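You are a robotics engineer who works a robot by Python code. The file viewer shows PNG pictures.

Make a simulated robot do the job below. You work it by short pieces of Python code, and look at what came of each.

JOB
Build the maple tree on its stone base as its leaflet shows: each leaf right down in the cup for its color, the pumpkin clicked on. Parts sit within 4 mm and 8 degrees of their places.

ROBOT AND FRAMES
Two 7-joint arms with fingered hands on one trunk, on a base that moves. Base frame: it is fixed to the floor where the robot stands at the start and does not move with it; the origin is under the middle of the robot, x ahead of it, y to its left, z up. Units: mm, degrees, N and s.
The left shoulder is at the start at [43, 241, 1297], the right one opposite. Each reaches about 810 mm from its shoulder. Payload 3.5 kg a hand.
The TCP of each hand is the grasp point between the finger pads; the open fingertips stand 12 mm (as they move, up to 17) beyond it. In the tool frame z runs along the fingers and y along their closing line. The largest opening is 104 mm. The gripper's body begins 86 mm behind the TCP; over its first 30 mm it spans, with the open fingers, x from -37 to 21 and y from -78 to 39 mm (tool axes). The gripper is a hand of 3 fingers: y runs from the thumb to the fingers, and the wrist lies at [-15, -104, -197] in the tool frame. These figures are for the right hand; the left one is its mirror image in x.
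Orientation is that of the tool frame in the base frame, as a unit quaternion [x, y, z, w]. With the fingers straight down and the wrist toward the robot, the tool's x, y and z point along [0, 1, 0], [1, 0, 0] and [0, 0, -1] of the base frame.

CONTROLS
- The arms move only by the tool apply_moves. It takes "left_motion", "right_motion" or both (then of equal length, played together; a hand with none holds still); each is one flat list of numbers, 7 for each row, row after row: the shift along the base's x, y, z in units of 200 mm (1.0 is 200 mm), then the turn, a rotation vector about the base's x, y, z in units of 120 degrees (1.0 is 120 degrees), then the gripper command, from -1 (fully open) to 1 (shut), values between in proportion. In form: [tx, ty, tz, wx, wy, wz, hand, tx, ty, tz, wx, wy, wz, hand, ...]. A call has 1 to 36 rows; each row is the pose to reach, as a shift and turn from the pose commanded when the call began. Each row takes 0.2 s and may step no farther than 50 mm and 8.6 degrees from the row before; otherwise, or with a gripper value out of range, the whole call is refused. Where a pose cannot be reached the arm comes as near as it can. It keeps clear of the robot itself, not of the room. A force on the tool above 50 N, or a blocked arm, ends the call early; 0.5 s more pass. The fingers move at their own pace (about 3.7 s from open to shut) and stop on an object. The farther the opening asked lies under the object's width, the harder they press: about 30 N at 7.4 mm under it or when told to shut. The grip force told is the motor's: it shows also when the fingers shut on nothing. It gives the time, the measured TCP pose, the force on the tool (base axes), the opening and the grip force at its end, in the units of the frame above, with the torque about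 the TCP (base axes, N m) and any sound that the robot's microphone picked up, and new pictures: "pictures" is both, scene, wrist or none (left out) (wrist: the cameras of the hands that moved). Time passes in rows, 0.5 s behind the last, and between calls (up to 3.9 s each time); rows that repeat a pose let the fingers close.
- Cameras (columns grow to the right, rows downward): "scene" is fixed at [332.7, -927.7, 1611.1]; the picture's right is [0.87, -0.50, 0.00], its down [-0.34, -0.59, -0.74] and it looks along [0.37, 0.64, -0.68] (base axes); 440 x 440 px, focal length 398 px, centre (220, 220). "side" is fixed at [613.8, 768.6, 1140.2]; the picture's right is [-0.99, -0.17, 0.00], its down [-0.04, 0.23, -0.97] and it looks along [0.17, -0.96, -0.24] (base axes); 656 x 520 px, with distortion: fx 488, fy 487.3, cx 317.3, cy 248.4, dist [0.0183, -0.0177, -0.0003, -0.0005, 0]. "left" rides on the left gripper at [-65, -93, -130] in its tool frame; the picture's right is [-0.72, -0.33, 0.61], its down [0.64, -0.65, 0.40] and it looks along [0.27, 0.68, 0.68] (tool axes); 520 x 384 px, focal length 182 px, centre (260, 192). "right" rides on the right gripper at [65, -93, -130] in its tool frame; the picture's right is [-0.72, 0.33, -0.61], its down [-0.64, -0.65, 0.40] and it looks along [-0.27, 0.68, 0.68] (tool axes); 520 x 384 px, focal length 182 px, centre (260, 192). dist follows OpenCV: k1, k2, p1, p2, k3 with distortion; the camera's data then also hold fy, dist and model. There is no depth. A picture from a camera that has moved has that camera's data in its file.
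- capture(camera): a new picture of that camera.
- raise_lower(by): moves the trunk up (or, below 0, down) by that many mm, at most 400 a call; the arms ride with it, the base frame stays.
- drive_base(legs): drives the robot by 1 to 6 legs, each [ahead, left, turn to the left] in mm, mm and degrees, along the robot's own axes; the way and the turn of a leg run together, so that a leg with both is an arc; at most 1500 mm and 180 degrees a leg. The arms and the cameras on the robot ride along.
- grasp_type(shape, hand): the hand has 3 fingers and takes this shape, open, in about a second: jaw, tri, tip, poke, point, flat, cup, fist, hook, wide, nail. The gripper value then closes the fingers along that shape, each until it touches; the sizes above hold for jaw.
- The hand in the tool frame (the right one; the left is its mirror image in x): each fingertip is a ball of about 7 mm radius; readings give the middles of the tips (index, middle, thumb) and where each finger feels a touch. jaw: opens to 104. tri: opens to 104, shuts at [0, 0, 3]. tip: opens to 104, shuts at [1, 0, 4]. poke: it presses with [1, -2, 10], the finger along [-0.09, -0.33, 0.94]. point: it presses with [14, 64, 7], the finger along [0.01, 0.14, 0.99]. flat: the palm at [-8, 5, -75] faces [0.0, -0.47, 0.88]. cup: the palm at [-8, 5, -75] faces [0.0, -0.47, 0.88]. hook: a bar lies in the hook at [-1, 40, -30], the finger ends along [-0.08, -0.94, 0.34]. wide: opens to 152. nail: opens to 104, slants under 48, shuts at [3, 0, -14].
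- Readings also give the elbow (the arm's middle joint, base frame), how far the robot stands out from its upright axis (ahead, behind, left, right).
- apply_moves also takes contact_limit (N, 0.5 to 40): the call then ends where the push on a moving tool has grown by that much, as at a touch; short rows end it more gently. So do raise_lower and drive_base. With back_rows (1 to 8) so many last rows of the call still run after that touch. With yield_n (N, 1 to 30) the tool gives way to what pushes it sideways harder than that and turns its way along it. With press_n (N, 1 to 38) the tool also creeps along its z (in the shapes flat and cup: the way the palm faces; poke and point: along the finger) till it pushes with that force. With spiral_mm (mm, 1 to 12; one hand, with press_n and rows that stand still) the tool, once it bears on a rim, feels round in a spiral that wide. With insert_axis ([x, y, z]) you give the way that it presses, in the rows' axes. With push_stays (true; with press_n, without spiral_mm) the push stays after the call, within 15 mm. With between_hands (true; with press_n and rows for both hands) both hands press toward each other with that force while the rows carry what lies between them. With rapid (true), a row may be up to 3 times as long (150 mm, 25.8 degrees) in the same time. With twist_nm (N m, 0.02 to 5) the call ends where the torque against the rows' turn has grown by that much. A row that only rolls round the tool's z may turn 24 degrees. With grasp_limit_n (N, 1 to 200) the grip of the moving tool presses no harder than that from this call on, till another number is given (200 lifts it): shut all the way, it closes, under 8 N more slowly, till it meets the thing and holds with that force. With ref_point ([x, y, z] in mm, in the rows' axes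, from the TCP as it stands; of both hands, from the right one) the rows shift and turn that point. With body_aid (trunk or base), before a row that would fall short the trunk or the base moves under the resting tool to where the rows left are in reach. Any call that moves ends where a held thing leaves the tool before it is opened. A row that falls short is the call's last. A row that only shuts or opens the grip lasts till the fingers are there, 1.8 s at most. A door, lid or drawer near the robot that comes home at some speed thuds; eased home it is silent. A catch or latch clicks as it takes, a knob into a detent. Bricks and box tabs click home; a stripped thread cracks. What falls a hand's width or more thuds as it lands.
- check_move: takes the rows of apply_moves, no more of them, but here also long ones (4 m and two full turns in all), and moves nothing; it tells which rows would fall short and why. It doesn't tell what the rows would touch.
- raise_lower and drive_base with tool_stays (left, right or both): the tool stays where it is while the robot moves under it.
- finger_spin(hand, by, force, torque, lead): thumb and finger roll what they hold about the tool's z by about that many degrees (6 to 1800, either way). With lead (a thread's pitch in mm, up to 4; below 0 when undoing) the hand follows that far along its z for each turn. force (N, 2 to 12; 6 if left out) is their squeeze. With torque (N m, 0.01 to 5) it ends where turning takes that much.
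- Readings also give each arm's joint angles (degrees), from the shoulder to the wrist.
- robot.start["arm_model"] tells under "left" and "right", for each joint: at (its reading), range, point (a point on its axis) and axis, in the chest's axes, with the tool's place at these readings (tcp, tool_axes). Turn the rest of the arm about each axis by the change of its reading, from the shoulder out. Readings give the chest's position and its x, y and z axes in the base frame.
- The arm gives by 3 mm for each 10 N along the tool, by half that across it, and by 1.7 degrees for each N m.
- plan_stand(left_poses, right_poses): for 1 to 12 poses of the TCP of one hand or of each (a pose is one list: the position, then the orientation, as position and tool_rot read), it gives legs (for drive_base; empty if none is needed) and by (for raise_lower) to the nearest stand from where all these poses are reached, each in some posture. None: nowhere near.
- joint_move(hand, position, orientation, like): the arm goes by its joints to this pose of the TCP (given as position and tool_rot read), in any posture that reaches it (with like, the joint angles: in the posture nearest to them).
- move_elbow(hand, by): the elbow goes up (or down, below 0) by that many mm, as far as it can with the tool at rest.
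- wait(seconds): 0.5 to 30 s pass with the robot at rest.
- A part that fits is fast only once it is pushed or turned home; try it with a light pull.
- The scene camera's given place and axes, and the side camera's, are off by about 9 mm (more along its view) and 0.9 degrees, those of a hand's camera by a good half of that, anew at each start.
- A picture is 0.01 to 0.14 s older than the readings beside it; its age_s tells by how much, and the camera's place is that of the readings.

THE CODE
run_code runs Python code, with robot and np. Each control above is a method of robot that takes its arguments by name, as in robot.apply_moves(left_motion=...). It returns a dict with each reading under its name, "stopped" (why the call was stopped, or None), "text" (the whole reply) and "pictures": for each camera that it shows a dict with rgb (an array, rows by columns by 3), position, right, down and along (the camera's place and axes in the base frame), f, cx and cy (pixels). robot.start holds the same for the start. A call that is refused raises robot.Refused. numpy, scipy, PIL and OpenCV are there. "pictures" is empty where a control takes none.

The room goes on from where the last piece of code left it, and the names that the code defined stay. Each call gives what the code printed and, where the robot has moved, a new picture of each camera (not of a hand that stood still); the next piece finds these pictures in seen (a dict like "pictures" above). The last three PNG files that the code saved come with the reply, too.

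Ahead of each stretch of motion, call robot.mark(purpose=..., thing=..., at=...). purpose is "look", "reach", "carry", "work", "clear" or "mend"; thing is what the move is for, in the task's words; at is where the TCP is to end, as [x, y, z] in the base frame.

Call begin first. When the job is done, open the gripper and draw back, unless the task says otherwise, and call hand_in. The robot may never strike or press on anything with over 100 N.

Request:
begin()

```text
The code runs in /workdir/runs/start0.
t: 0.0
left_position: [388.5, 131.2, 1029.9]
left_tool_rot: [0.707, 0.707, 0.0, -0.001]
left_contact_force: [-0.1, 0.8, 0.0]
left_moment: [0.02, 0.02, 0.0]
left_opening: 103.9
left_grip_force: 0.0
left_shape: jaw
left_fingertips: [[-6.2, 58.3, 3.2], [10.8, 59.2, 4.5], [0.1, -59.6, 1.9]]
left_joint angles: [22.9, 13.9, -31.8, 136.9, 2.0, -114.5, 35.2]
left_elbow: [167.3, 297.5, 1022.7]
right_position: [505.5, -270.6, 1005.4]
right_tool_rot: [0.707, 0.707, 0.0, 0.0]
right_contact_force: [-0.4, 0.7, -0.8]
right_moment: [-0.02, -0.01, 0.0]
right_opening: 103.2
right_grip_force: 0.1
right_shape: jaw
right_fingertips: [[6.2, 57.5, 3.4], [-11.5, 58.8, 4.1], [-0.2, -58.6, 1.8]]
right_joint angles: [29.8, 35.1, -20.1, 112.1, 27.8, -87.6, 28.4]
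right_elbow: [179.5, -405.9, 1084.2]
trunk travel left (down, up): [-393.0, 361.0]
robot x, y, heading: [0.8, -1.5, 0.1]
stands out: [581.0, 240.0, 367.0, 481.0]
chest position: [22.8, 0.0, 1299.4]
chest axes: [[0.9979, 0.0, -0.0653], [0.0, 1.0, 0.0], [0.0653, 0.0, 0.9979]]
at 0 s; pictures: scene, right, left, side
```

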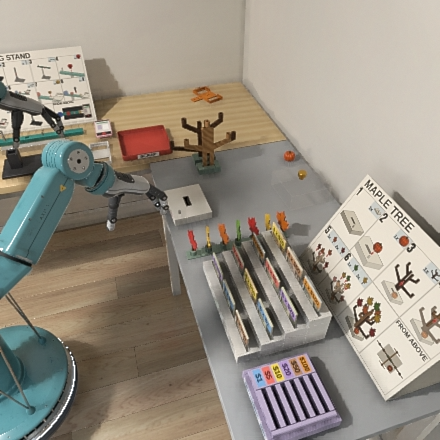

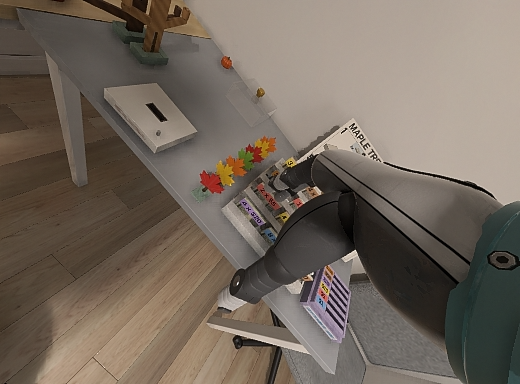

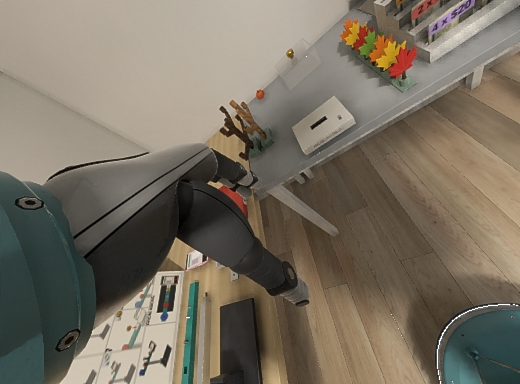

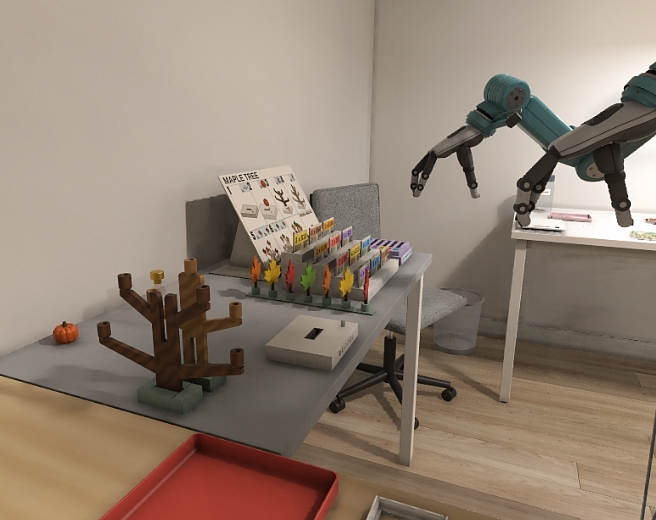

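```python
from PIL import Image
import cv2, os
print(robot.start.keys())
P=robot.start['pictures']
for k,v in P.items():
    print(k,{a:(b if a!='rgb' else b.shape) for a,b in v.items()})
def crop(p,box,s,name):
    im=Image.fromarray(p['rgb']).crop(box)
    im=im.resize((int(im.width*s),int(im.height*s)),Image.LANCZOS); im.save(name)
crop(P['scene'],(290,160,440,410),5,'a.png')
crop(P['side'],(200,150,430,330),5,'b.png')
crop(P['side'],(30,240,380,430),4,'c.png')
print(robot.start['arm_model'])
```

```text
dict_keys(['stopped', 'text', 't', 'left_position', 'left_tool_rot', 'left_contact_force', 'left_moment', 'left_opening', 'left_grip_force', 'left_shape', 'left_fingertips', 'left_joint angles', 'left_elbow', 'right_position', 'right_tool_rot', 'right_contact_force', 'right_moment', 'right_opening', 'right_grip_force', 'right_shape', 'right_fingertips', 'right_joint angles', 'right_elbow', 'trunk travel left (down, up)', 'robot x, y, heading', 'stands out', 'chest position', 'chest axes', 'pictures', 'arm_model'])
scene {'position': array([ 332.7, -927.7, 1611.1]), 'right': array([ 0.8661, -0.4998,  0.    ]), 'down': array([-0.3382, -0.586 , -0.7363]), 'along': array([ 0.368 ,  0.6378, -0.6766]), 'f': 398.3, 'cx': 220.0, 'cy': 220.0, 'age_s': 0.097, 'rgb': (440, 440, 3)}
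right {'position': array([ 412.6, -205.5, 1135.3]), 'right': array([ 0.3258, -0.7185,  0.6146]), 'down': array([-0.6523, -0.6413, -0.4039]), 'along': array([ 0.6843, -0.2693, -0.6777]), 'f': 182.2, 'cx': 260.0, 'cy': 192.0, 'age_s': 0.035, 'rgb': (384, 520, 3)}
left {'position': array([ 296.3,   66.9, 1159.9]), 'right': array([-0.3262, -0.7192, -0.6134]), 'down': array([-0.6526,  0.6408, -0.4043]), 'along': array([ 0.6839,  0.2684, -0.6784]), 'f': 182.2, 'cx': 260.0, 'cy': 192.0, 'age_s': 0.036, 'rgb': (384, 520, 3)}
side {'position': array([ 613.8,  768.6, 1140.2]), 'right': array([-0.9855, -0.17  ,  0.    ]), 'down': array([-0.0404,  0.2341, -0.9714]), 'along': array([ 0.1651, -0.9572, -0.2376]), 'f': 488.0, 'cx': 317.3, 'cy': 248.4, 'fy': 487.3, 'dist': array([ 0.0183, -0.0177, -0.0003, -0.0005,  0.    ]), 'model': 'radial', 'age_s': 0.074, 'rgb': (520, 656, 3)}
{'left': {'at': [22.9, 13.86, -31.78, 136.87, 2.03, -114.47, 35.16], 'range': [[-66.0, 170.0], [-23.0, 147.0], [-147.0, 147.0], [2.0, 144.0], [-164.0, 164.0], [-115.0, 115.0], [-172.0, 172.0]], 'point': [[20.0, 173.5, 0.0], [20.0, 240.5, 0.0], [54.2, 262.2, -80.9], [157.8, 298.1, -263.6], [208.8, 245.3, -205.4], [264.4, 146.1, -54.1], [300.3, 146.1, -95.8]], 'axis': [[0.0, -1.0, 0.0], [0.9212, 0.0, 0.3891], [-0.3778, -0.2395, 0.8944], [-0.4059, -0.8253, -0.3925], [-0.2933, 0.5244, -0.7994], [-0.4363, -0.8174, -0.3762], [-0.6528, -0.0002, 0.7576]], 'slides': [False, False, False, False, False, False, False], 'tcp': [381.5, 131.0, -244.1], 'tool_axes': [[0.0001, 1.0, 0.0004], [0.9979, -0.0001, 0.0654], [0.0654, 0.0004, -0.9979]]}, 'right': {'at': [29.84, 35.14, -20.05, 112.12, 27.8, -87.61, 28.44], 'range': [[-66.0, 170.0], [-23.0, 147.0], [-147.0, 147.0], [2.0, 144.0], [-164.0, 164.0], [-115.0, 115.0], [-172.0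, 172.0]], 'point': [[20.0, -173.5, 0.0], [20.0, -240.5, 0.0], [56.8, -292.6, -64.2], [169.0, -406.0, -205.4], [251.4, -375.9, -172.9], [382.5, -285.7, -70.3], [418.4, -285.7, -112.0]], 'axis': [[0.0, -1.0, 0.0], [-0.8674, 0.0, -0.4976], [0.4069, -0.5755, -0.7094], [0.0284, -0.7682, 0.6396], [0.6926, 0.4765, 0.5416], [0.3613, -0.879, 0.3113], [0.6527, -0.0001, -0.7576]], 'slides': [False, False, False, False, False, False, False], 'tcp': [499.6, -270.6, -260.3], 'tool_axes': [[-0.0005, 1.0, -0.0005], [0.9979, 0.0005, 0.0653], [0.0653, -0.0005, -0.9979]]}}
at 0 s; pictures: a.png, b.png, c.png
```

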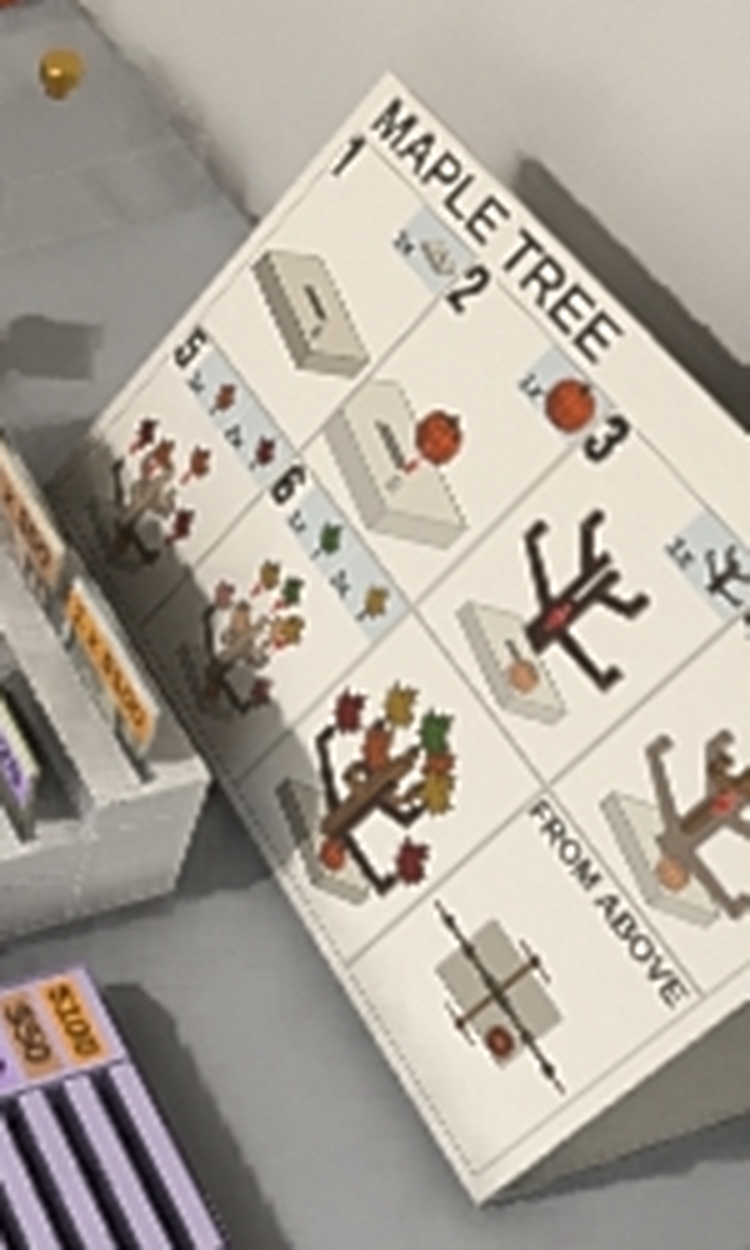

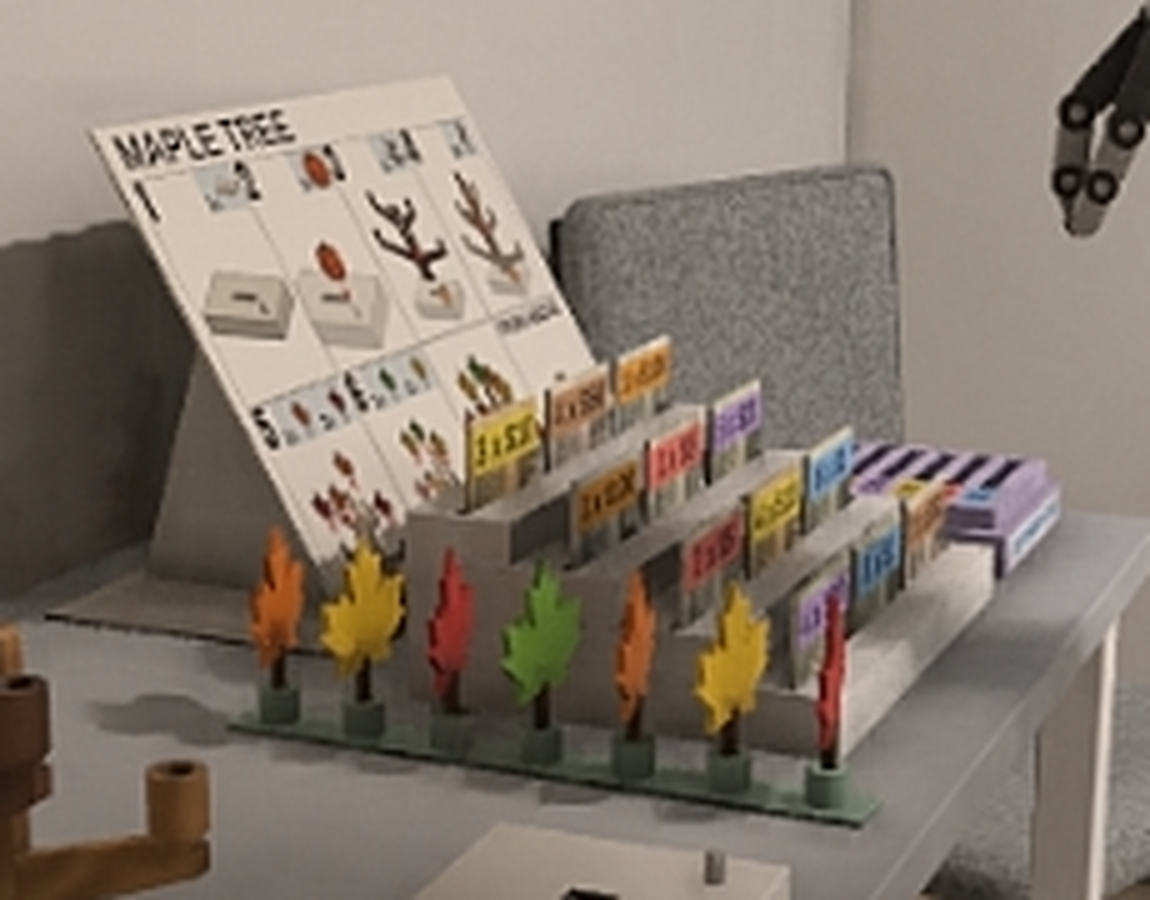

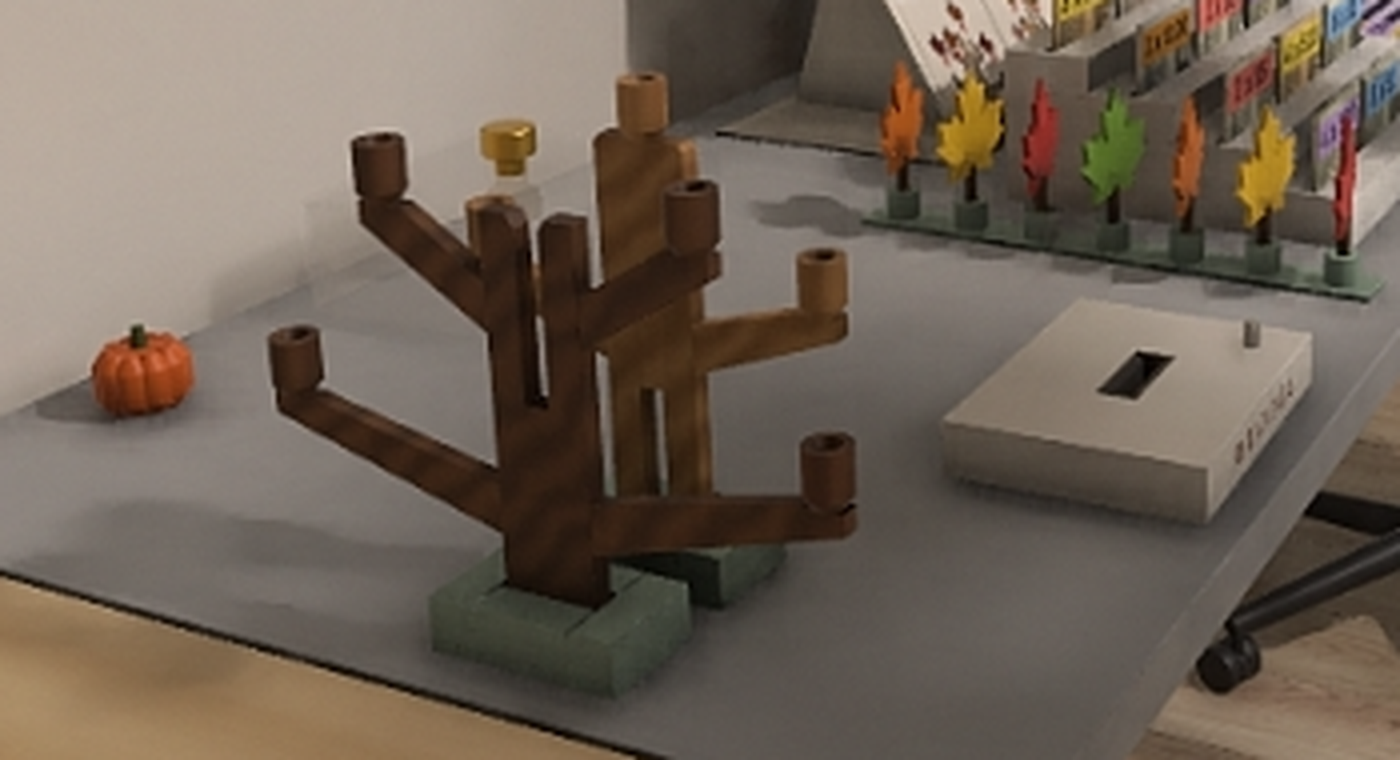

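```python
def avg(cam,n=8):
    ims=[]
    for i in range(n):
        r=robot.capture(camera=cam)
        p=r['pictures'][cam]; ims.append(p['rgb'].astype(float))
    q=dict(p); q['rgb']=np.clip(np.mean(ims,0),0,255).astype(np.uint8); q['std']=np.std(ims,0).mean()
    return q,r
A={}
for c in ['scene','side','left','right']:
    A[c],r=avg(c,6); print(c,A[c]['std'],r.get('t'))
print(r['text'])
crop(A['scene'],(150,90,320,270),7,'a.png')
crop(A['right'],(90,0,310,210),5.5,'b.png')
crop(A['left'],(200,0,440,190),5.5,'c.png')
```

```text
scene 0.7142847253103152 None
side 0.6644295697876862 None
left 4.051577127220521 None
right 5.7672201666384435 None
taken
at 0 s; pictures: a.png, b.png, c.png
```

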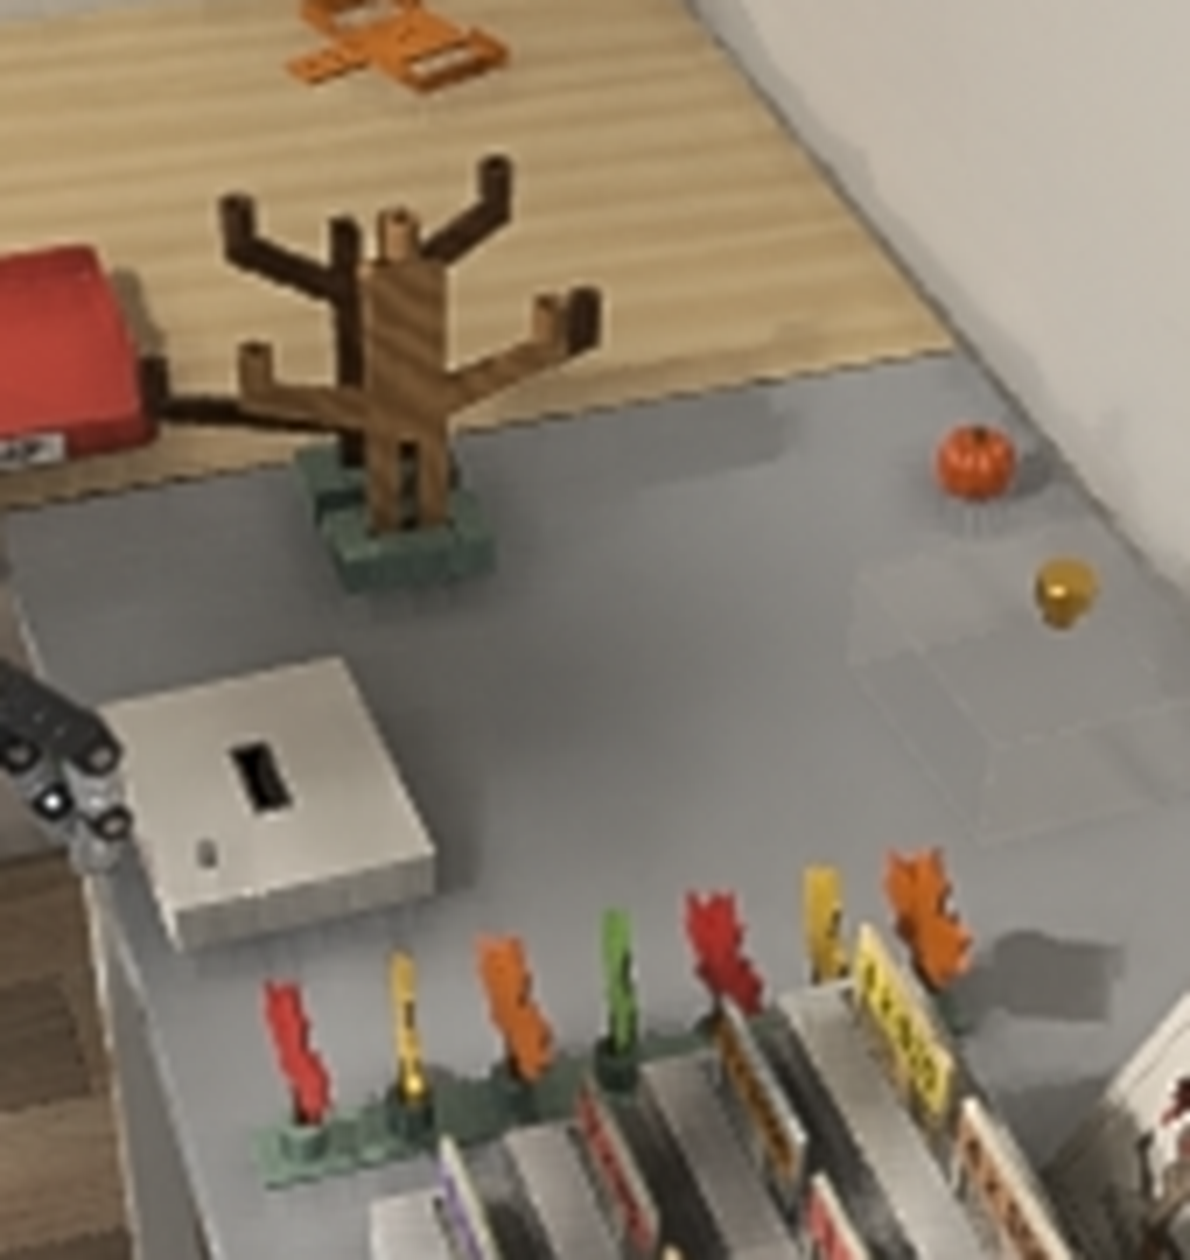

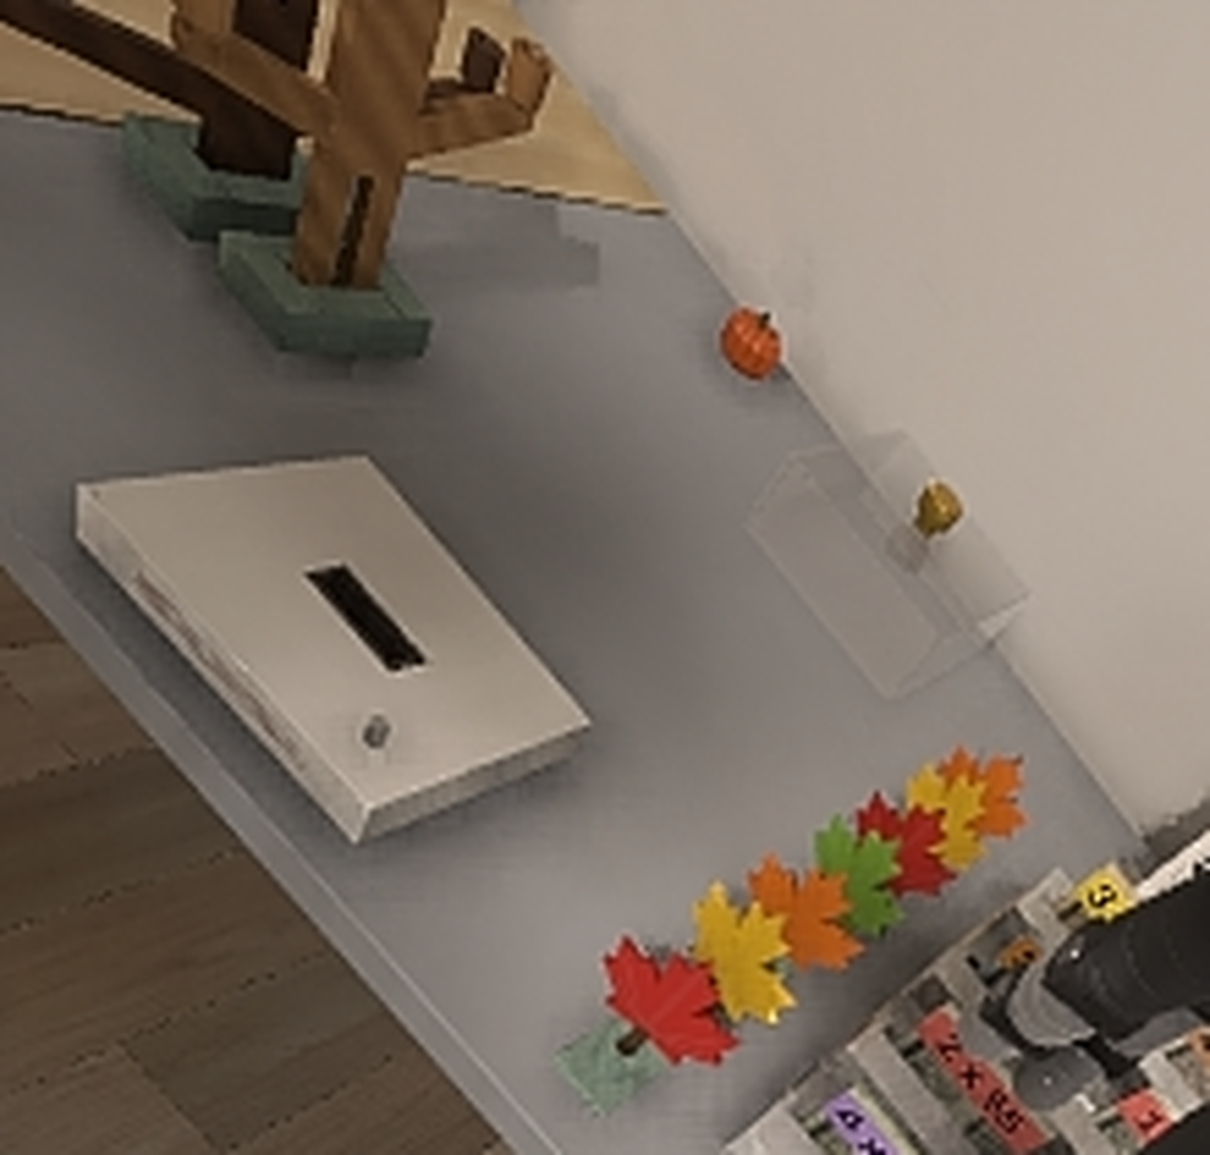

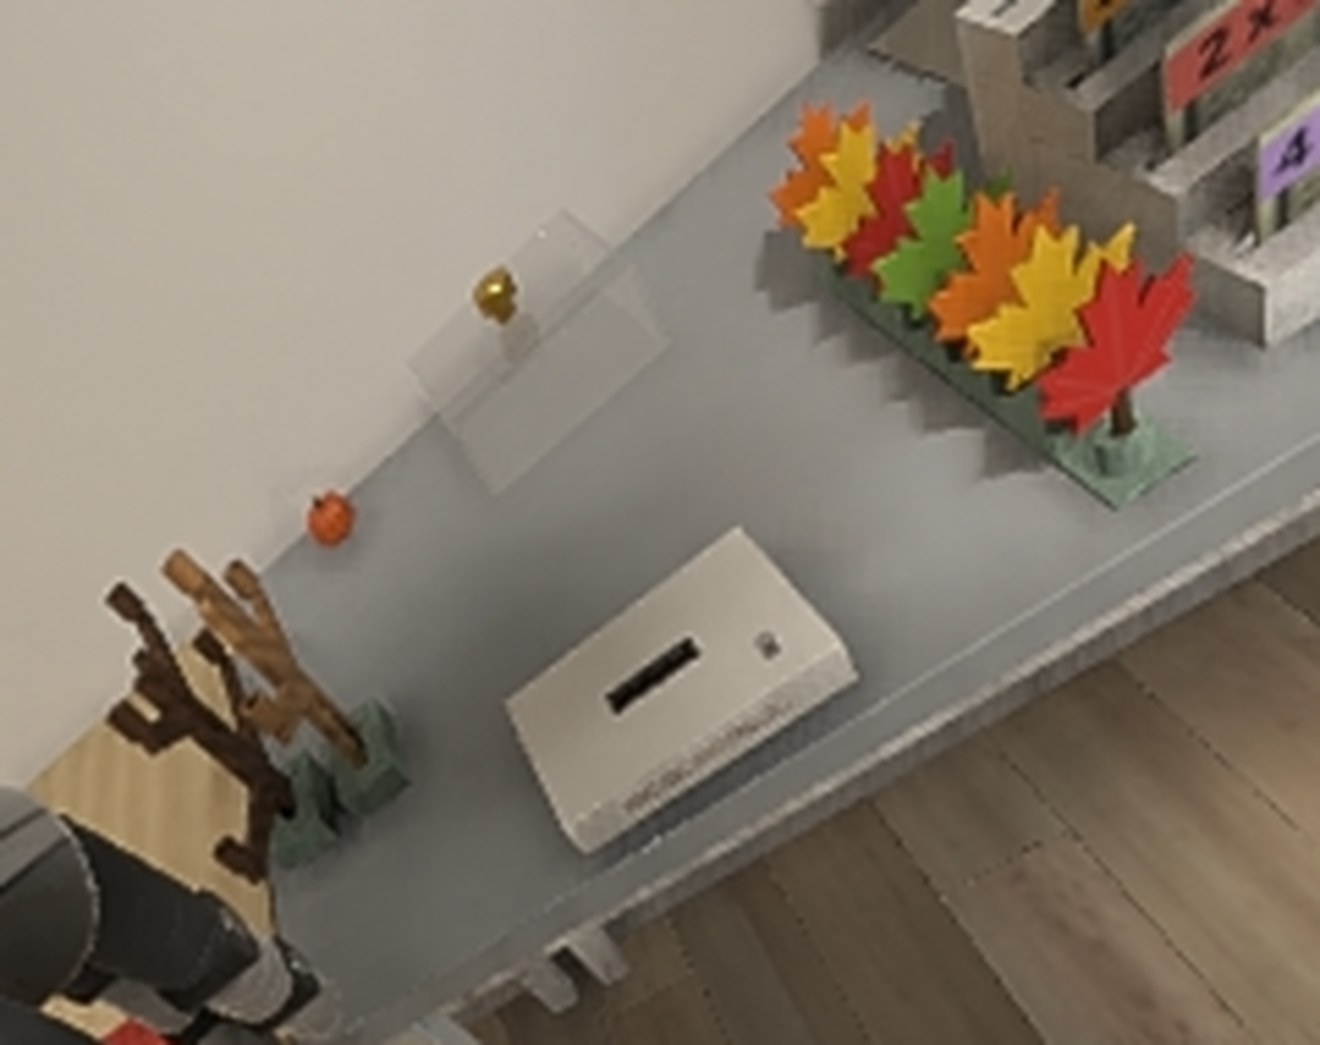

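```python
from scipy.spatial.transform import Rotation as Rot
from scipy.optimize import least_squares
from PIL import ImageDraw
np.set_printoptions(precision=1,suppress=True,linewidth=150)
def camR(p): return np.array([p['right'],p['down'],p['along']],float)
def proj(p,X):
    X=np.atleast_2d(np.array(X,float)); c=(X-p['position'])@camR(p).T
    x=c[:,0]/c[:,2]; y=c[:,1]/c[:,2]
    if 'dist' in p:
        k1,k2,p1,p2,k3=p['dist']; r2=x*x+y*y; d=1+k1*r2+k2*r2*r2+k3*r2**3
        x,y=x*d+2*p1*x*y+p2*(r2+2*x*x), y*d+p1*(r2+2*y*y)+2*p2*x*y
    return np.stack([p['f']*x+p['cx'],p.get('fy',p['f'])*y+p['cy']],1).squeeze()
def ray(p,uv):
    x=(uv[0]-p['cx'])/p['f']; y=(uv[1]-p['cy'])/p.get('fy',p['f'])
    if 'dist' in p:
        x,y=cv2.undistortPoints(np.array([[[x,y]]],float),np.eye(3),np.array(p['dist'],float)).ravel()
    d=np.array([x,y,1.])@camR(p); return d/np.linalg.norm(d)
def tri(obs):
    M=np.zeros((3,3));b=np.zeros(3)
    for p,uv in obs:
        d=ray(p,uv);Q=np.eye(3)-np.outer(d,d);M+=Q;b+=Q@p['position']
    X=np.linalg.solve(M,b)
    X=least_squares(lambda X:np.concatenate([proj(p,X)-uv for p,uv in obs]),X).x
    return X,np.array([proj(p,X)-uv for p,uv in obs]).ravel()
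def onz(p,uv,z):
    d=ray(p,uv); return p['position']+d*(z-p['position'][2])/d[2]
def zoom(p,box,s,name,pts=None,step=10,gamma=1.0,lines=None):
    rgb=p['rgb']
    if gamma!=1: rgb=(255*(rgb/255.)**gamma).astype(np.uint8)
    im=Image.fromarray(rgb).crop(box); im=im.resize((int(im.width*s),int(im.height*s)),Image.BICUBIC)
    d=ImageDraw.Draw(im)
    for u in range(-(-box[0]//step)*step,box[2],step):
        d.line([((u-box[0])*s,0),((u-box[0])*s,8)],fill=(0,255,255)); d.text(((u-box[0])*s+2,8),str(u),fill=(0,255,255))
        for v in range(-(-box[1]//step)*step,box[3],step):
            x,y=(u-box[0])*s,(v-box[1])*s; d.ellipse([x-1,y-1,x+1,y+1],fill=(0,255,255))
    for v in range(-(-box[1]//step)*step,box[3],step):
        d.line([(0,(v-box[1])*s),(8,(v-box[1])*s)],fill=(0,255,255)); d.text((10,(v-box[1])*s-4),str(v),fill=(0,255,255))
    if pts is not None:
        for uv in np.atleast_2d(proj(p,pts)):
            x,y=(uv[0]-box[0])*s,(uv[1]-box[1])*s
            d.line([(x-5,y),(x+5,y)],fill=(255,0,255));d.line([(x,y-5),(x,y+5)],fill=(255,0,255))
    if lines is not None:
        for L in lines:
            uv=proj(p,L); d.line([((a-box[0])*s,(b-box[1])*s) for a,b in uv],fill=(0,255,0))
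    if name: im.save(name)
    return im
sc=lambda u,v:np.array([150+u/7,90+v/7]); sd=lambda u,v:np.array([30+u/4,240+v/4])
rg=lambda u,v:np.array([90+u/5.5,v/5.5]); lf=lambda u,v:np.array([200+u/5.5,v/5.5])
O={'bFL':dict(scene=sc(342,658),side=sd(943,421),right=rg(368,456),left=lf(506,704)),
'bFR':dict(scene=sc(435,851),side=sd(1079,299),right=rg(592,722),left=lf(739,527)),
'bNR':dict(scene=sc(174,909),side=sd(1312,334),right=rg(366,808),left=lf(843,641)),
'bNL':dict(side=sd(1209,468),right=rg(78,485),left=lf(571,822)),
'pump':dict(scene=sc(975,464),side=sd(143,375),right=rg(751,344),left=lf(331,519)),
'knob':dict(scene=sc(1066,585),side=sd(508,137),right=rg(940,505),left=lf(494,292)),
'pegtop':dict(scene=sc(206,846),side=sd(1252,322),right=rg(378,722),left=lf(765,639)),
'Ltop':dict(scene=sc(398,215),side=sd(642,76),left=lf(175,558)),
'LcupF':dict(scene=sc(549,302),right=rg(535,50),left=lf(236,566)),
'LcupN':dict(scene=sc(255,348),side=sd(823,254)),
'DupF':dict(scene=sc(495,163),side=sd(378,137),left=lf(117,591)),
'DupN':dict(scene=sc(236,202),side=sd(693,186),left=lf(118,712)),
'DloF':dict(scene=sc(585,294),side=sd(294,331),left=lf(203,636)),
'DloN':dict(scene=sc(148,362),side=sd(828,439),left=lf(226,848)),
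}
for k,o in O.items():
    X,e=tri([(A[c],uv) for c,uv in o.items()]); print(k,X,e)
zoom(A['side'],(90,250,260,420),7,'a.png',gamma=0.7)
zoom(A['side'],(240,245,385,380),8,'b.png',gamma=0.8)
```

```text
bFL [822.2  31.  781.7] [ 4.9  1.7  4.2  1.9  1.7 -1.1 -6.1 -0.1]
bFR [ 790.2 -117.   781.9] [ 5.   2.3  5.7  1.4  1.7 -0.9 -6.5  0.1]
bNR [671.3 -93.5 781.7] [ 4.7  2.5  7.   1.3  2.8 -1.  -6.   0. ]
bNL [705.2  52.3 780. ] [ 4.7  2.1  4.7 -0.4 -6.2  0.7]
pump [1202.9   26.9  773.4] [ 4.3  0.6  2.5  1.5  0.2 -1.1 -6.4  1.3]
knob [1108.2 -151.7  838.1] [ 4.4  1.2  3.9  1.5  0.5 -1.  -6.9  1.3]
pegtop [698.3 -73.2 792.8] [ 4.9  2.1  6.7  1.9  2.5 -1.  -6.1 -0.5]
Ltop [909.8 119.4 953.3] [ 6.1  1.8  2.8  1.4 -7.1  0.6]
LcupF [949.6  87.9 904.9] [-0.6  3.3  0.   0.4 -3.8 -1.2]
LcupN [833.8 153.8 902.4] [ 2.2 -2.5  1.1  0.9]
DupF [988.5 167.  940.2] [ 5.2  1.2  2.1  1.4 -7.   0.7]
DupN [860.4 195.6 938.7] [ 5.9  1.5  2.3  1.4 -6.4 -0.1]
DloF [1036.5  155.9  859.7] [ 5.   0.7  2.2  1.4 -7.   0.7]
DloN [813.7 205.8 857.7] [ 6.5  1.4  2.8  1.4 -6.6 -0.8]
at 0 s; pictures: a.png, b.png
```

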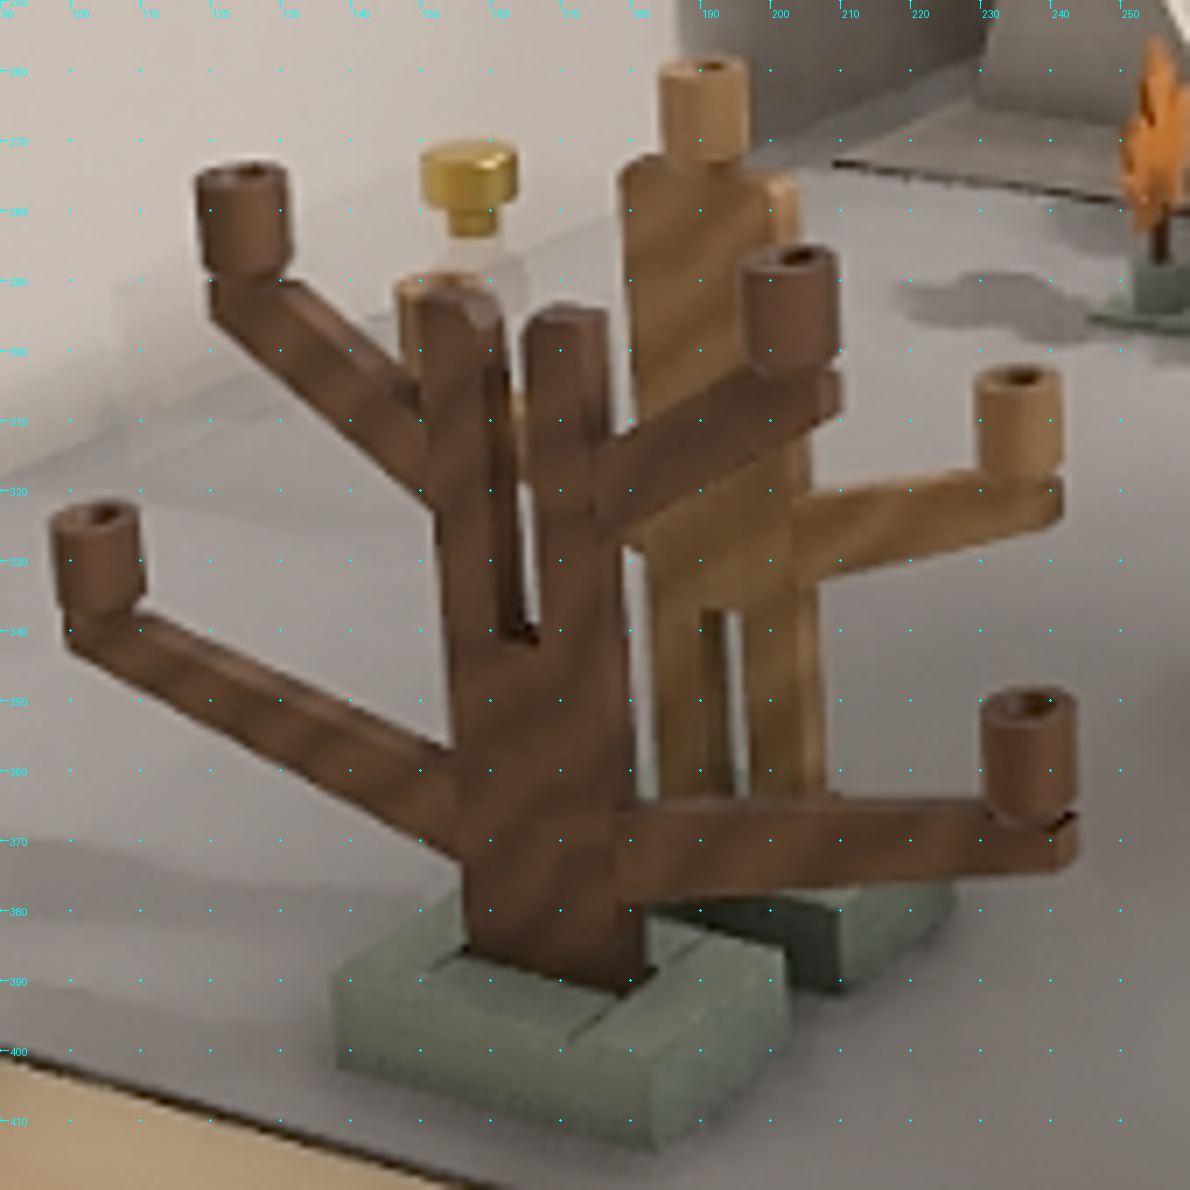

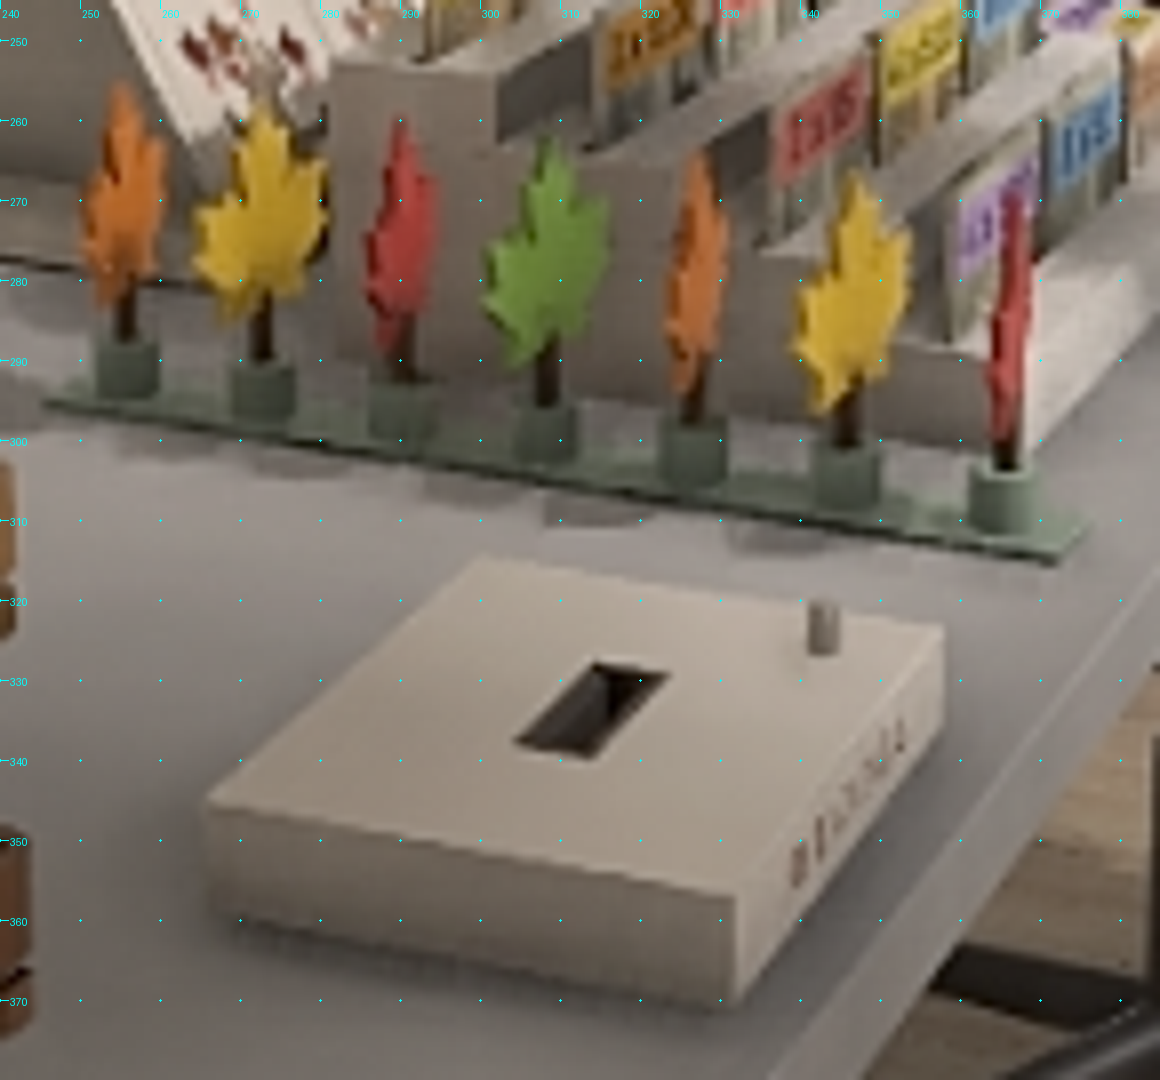

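```python
S=robot.start
def tips(r,h):
    R=Rot.from_quat(r[h+'_tool_rot']); return np.array(r[h+'_position'])+R.apply(np.array(r[h+'_fingertips']))
T=np.vstack([tips(S,'left'),tips(S,'right')]); print(T)
zoom(A['side'],(400,150,650,240),6,'a.png',pts=T,gamma=0.7)
i1=zoom(A['scene'],(0,100,190,240),7,'b.png',pts=T,gamma=0.7)
i2=zoom(A['right'],(205,150,325,330),6,None,pts=T[3:],gamma=0.6)
i3=zoom(A['left'],(205,150,325,330),6,None,pts=T[:3],gamma=0.6)
def hcat(ims,name):
    W=sum(i.width for i in ims);H=max(i.height for i in ims);o=Image.new('RGB',(W,H));x=0
    for i in ims:o.paste(i,(x,0));x+=i.width
    o.save(name)
hcat([i2,i3],'c.png')
```

```text
[[ 446.8  125.  1026.6]
 [ 447.7  142.  1025.3]
 [ 328.9  131.3 1028.1]
 [ 563.  -264.4 1002. ]
 [ 564.3 -282.1 1001.3]
 [ 446.9 -270.8 1003.6]]
at 0 s; pictures: a.png, b.png, c.png
```

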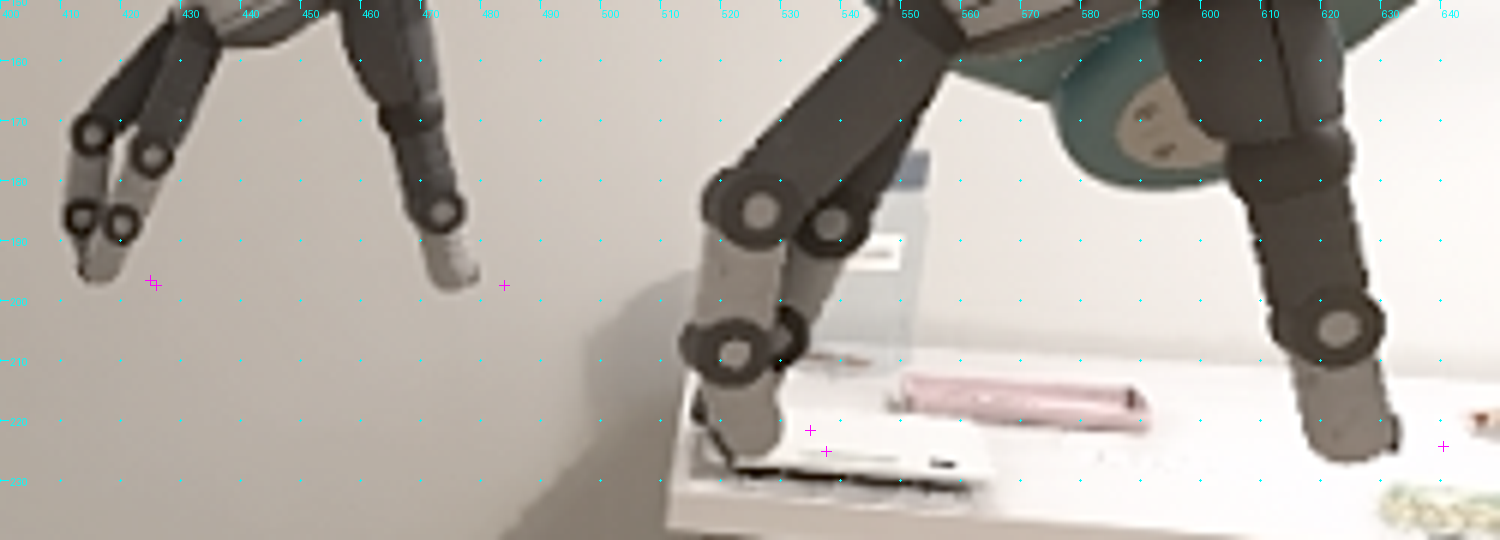

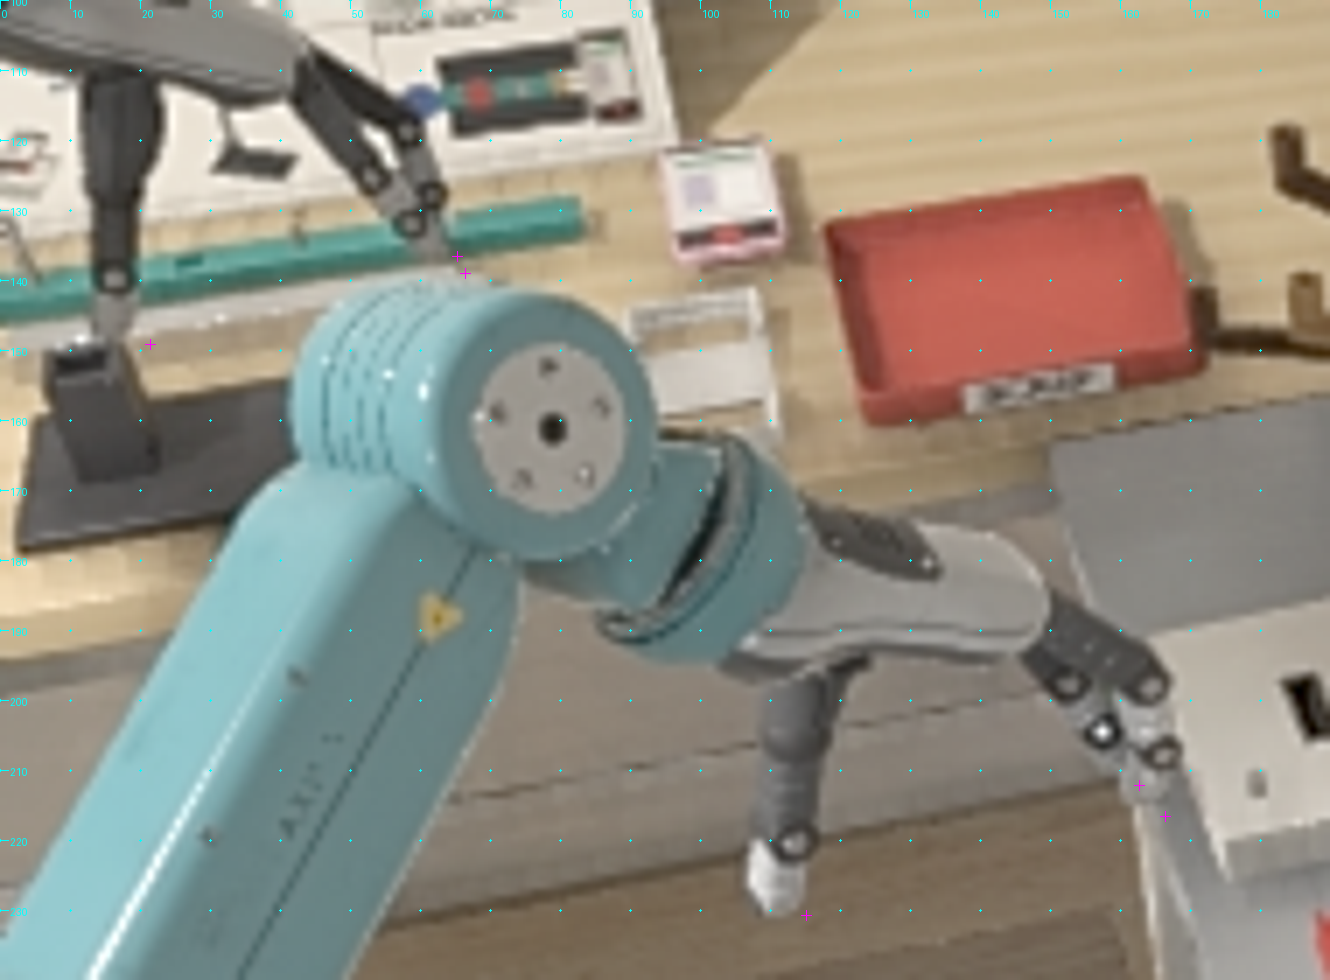

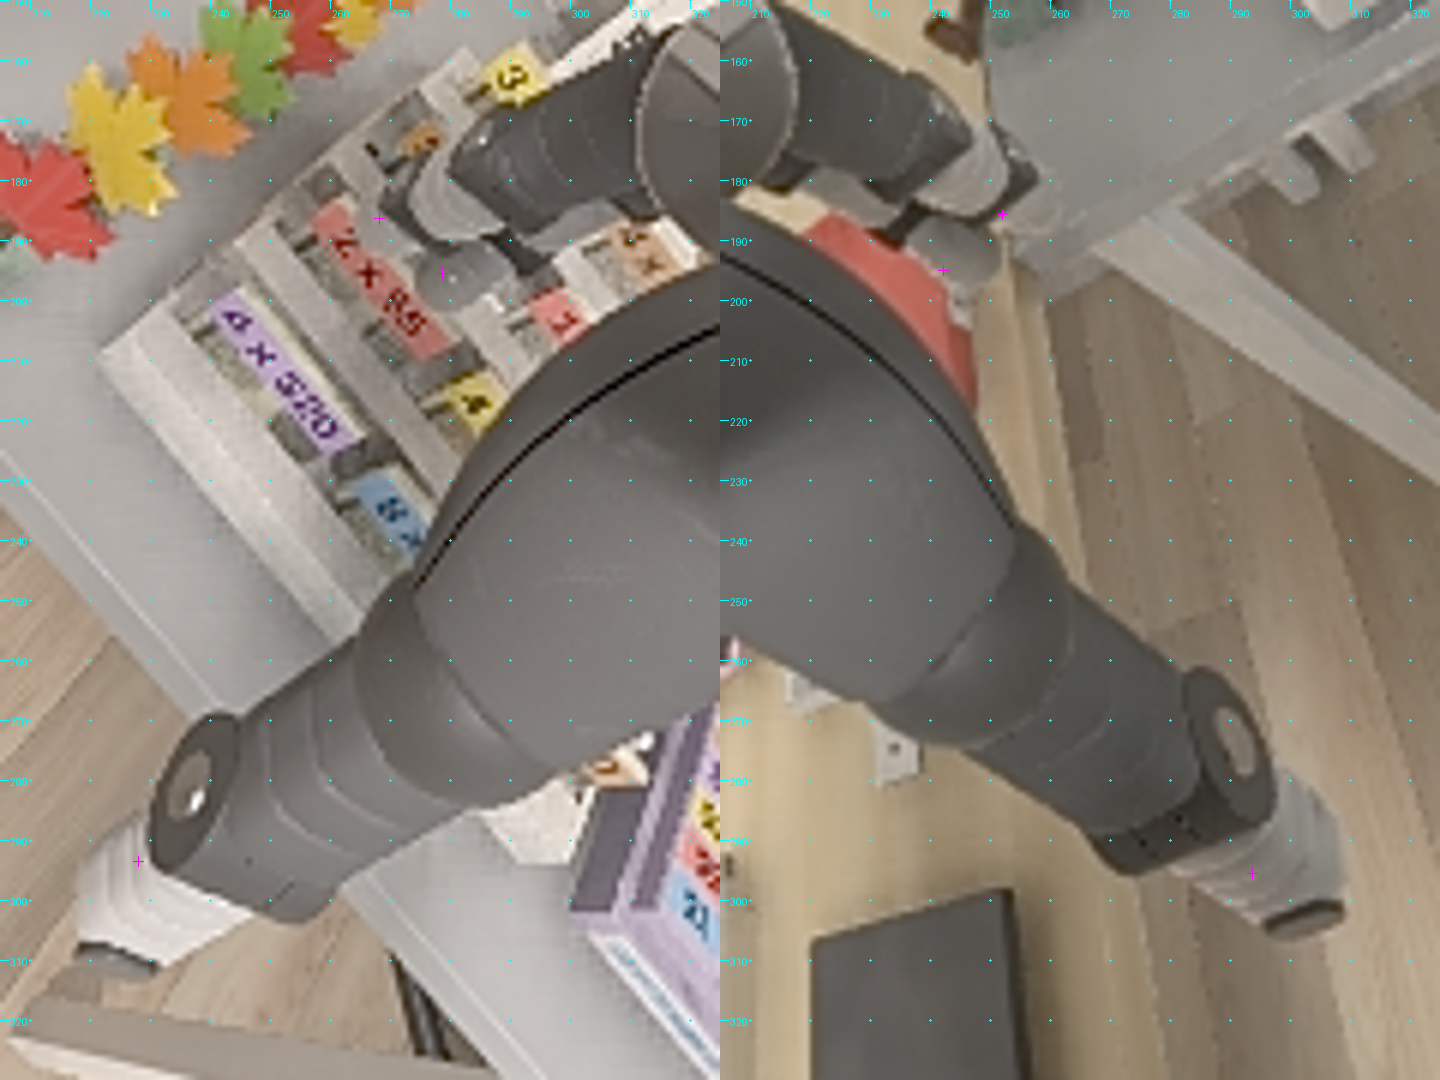

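```python
zoom(A['scene'],(160,105,245,190),14,'a.png',gamma=0.75,step=5)
zoom(A['scene'],(160,178,300,270),10,'b.png',gamma=0.9,step=5)
zoom(A['right'],(95,0,235,160),8,'c.png',gamma=0.7)
```

```text
at 0 s; pictures: a.png, b.png, c.png
```

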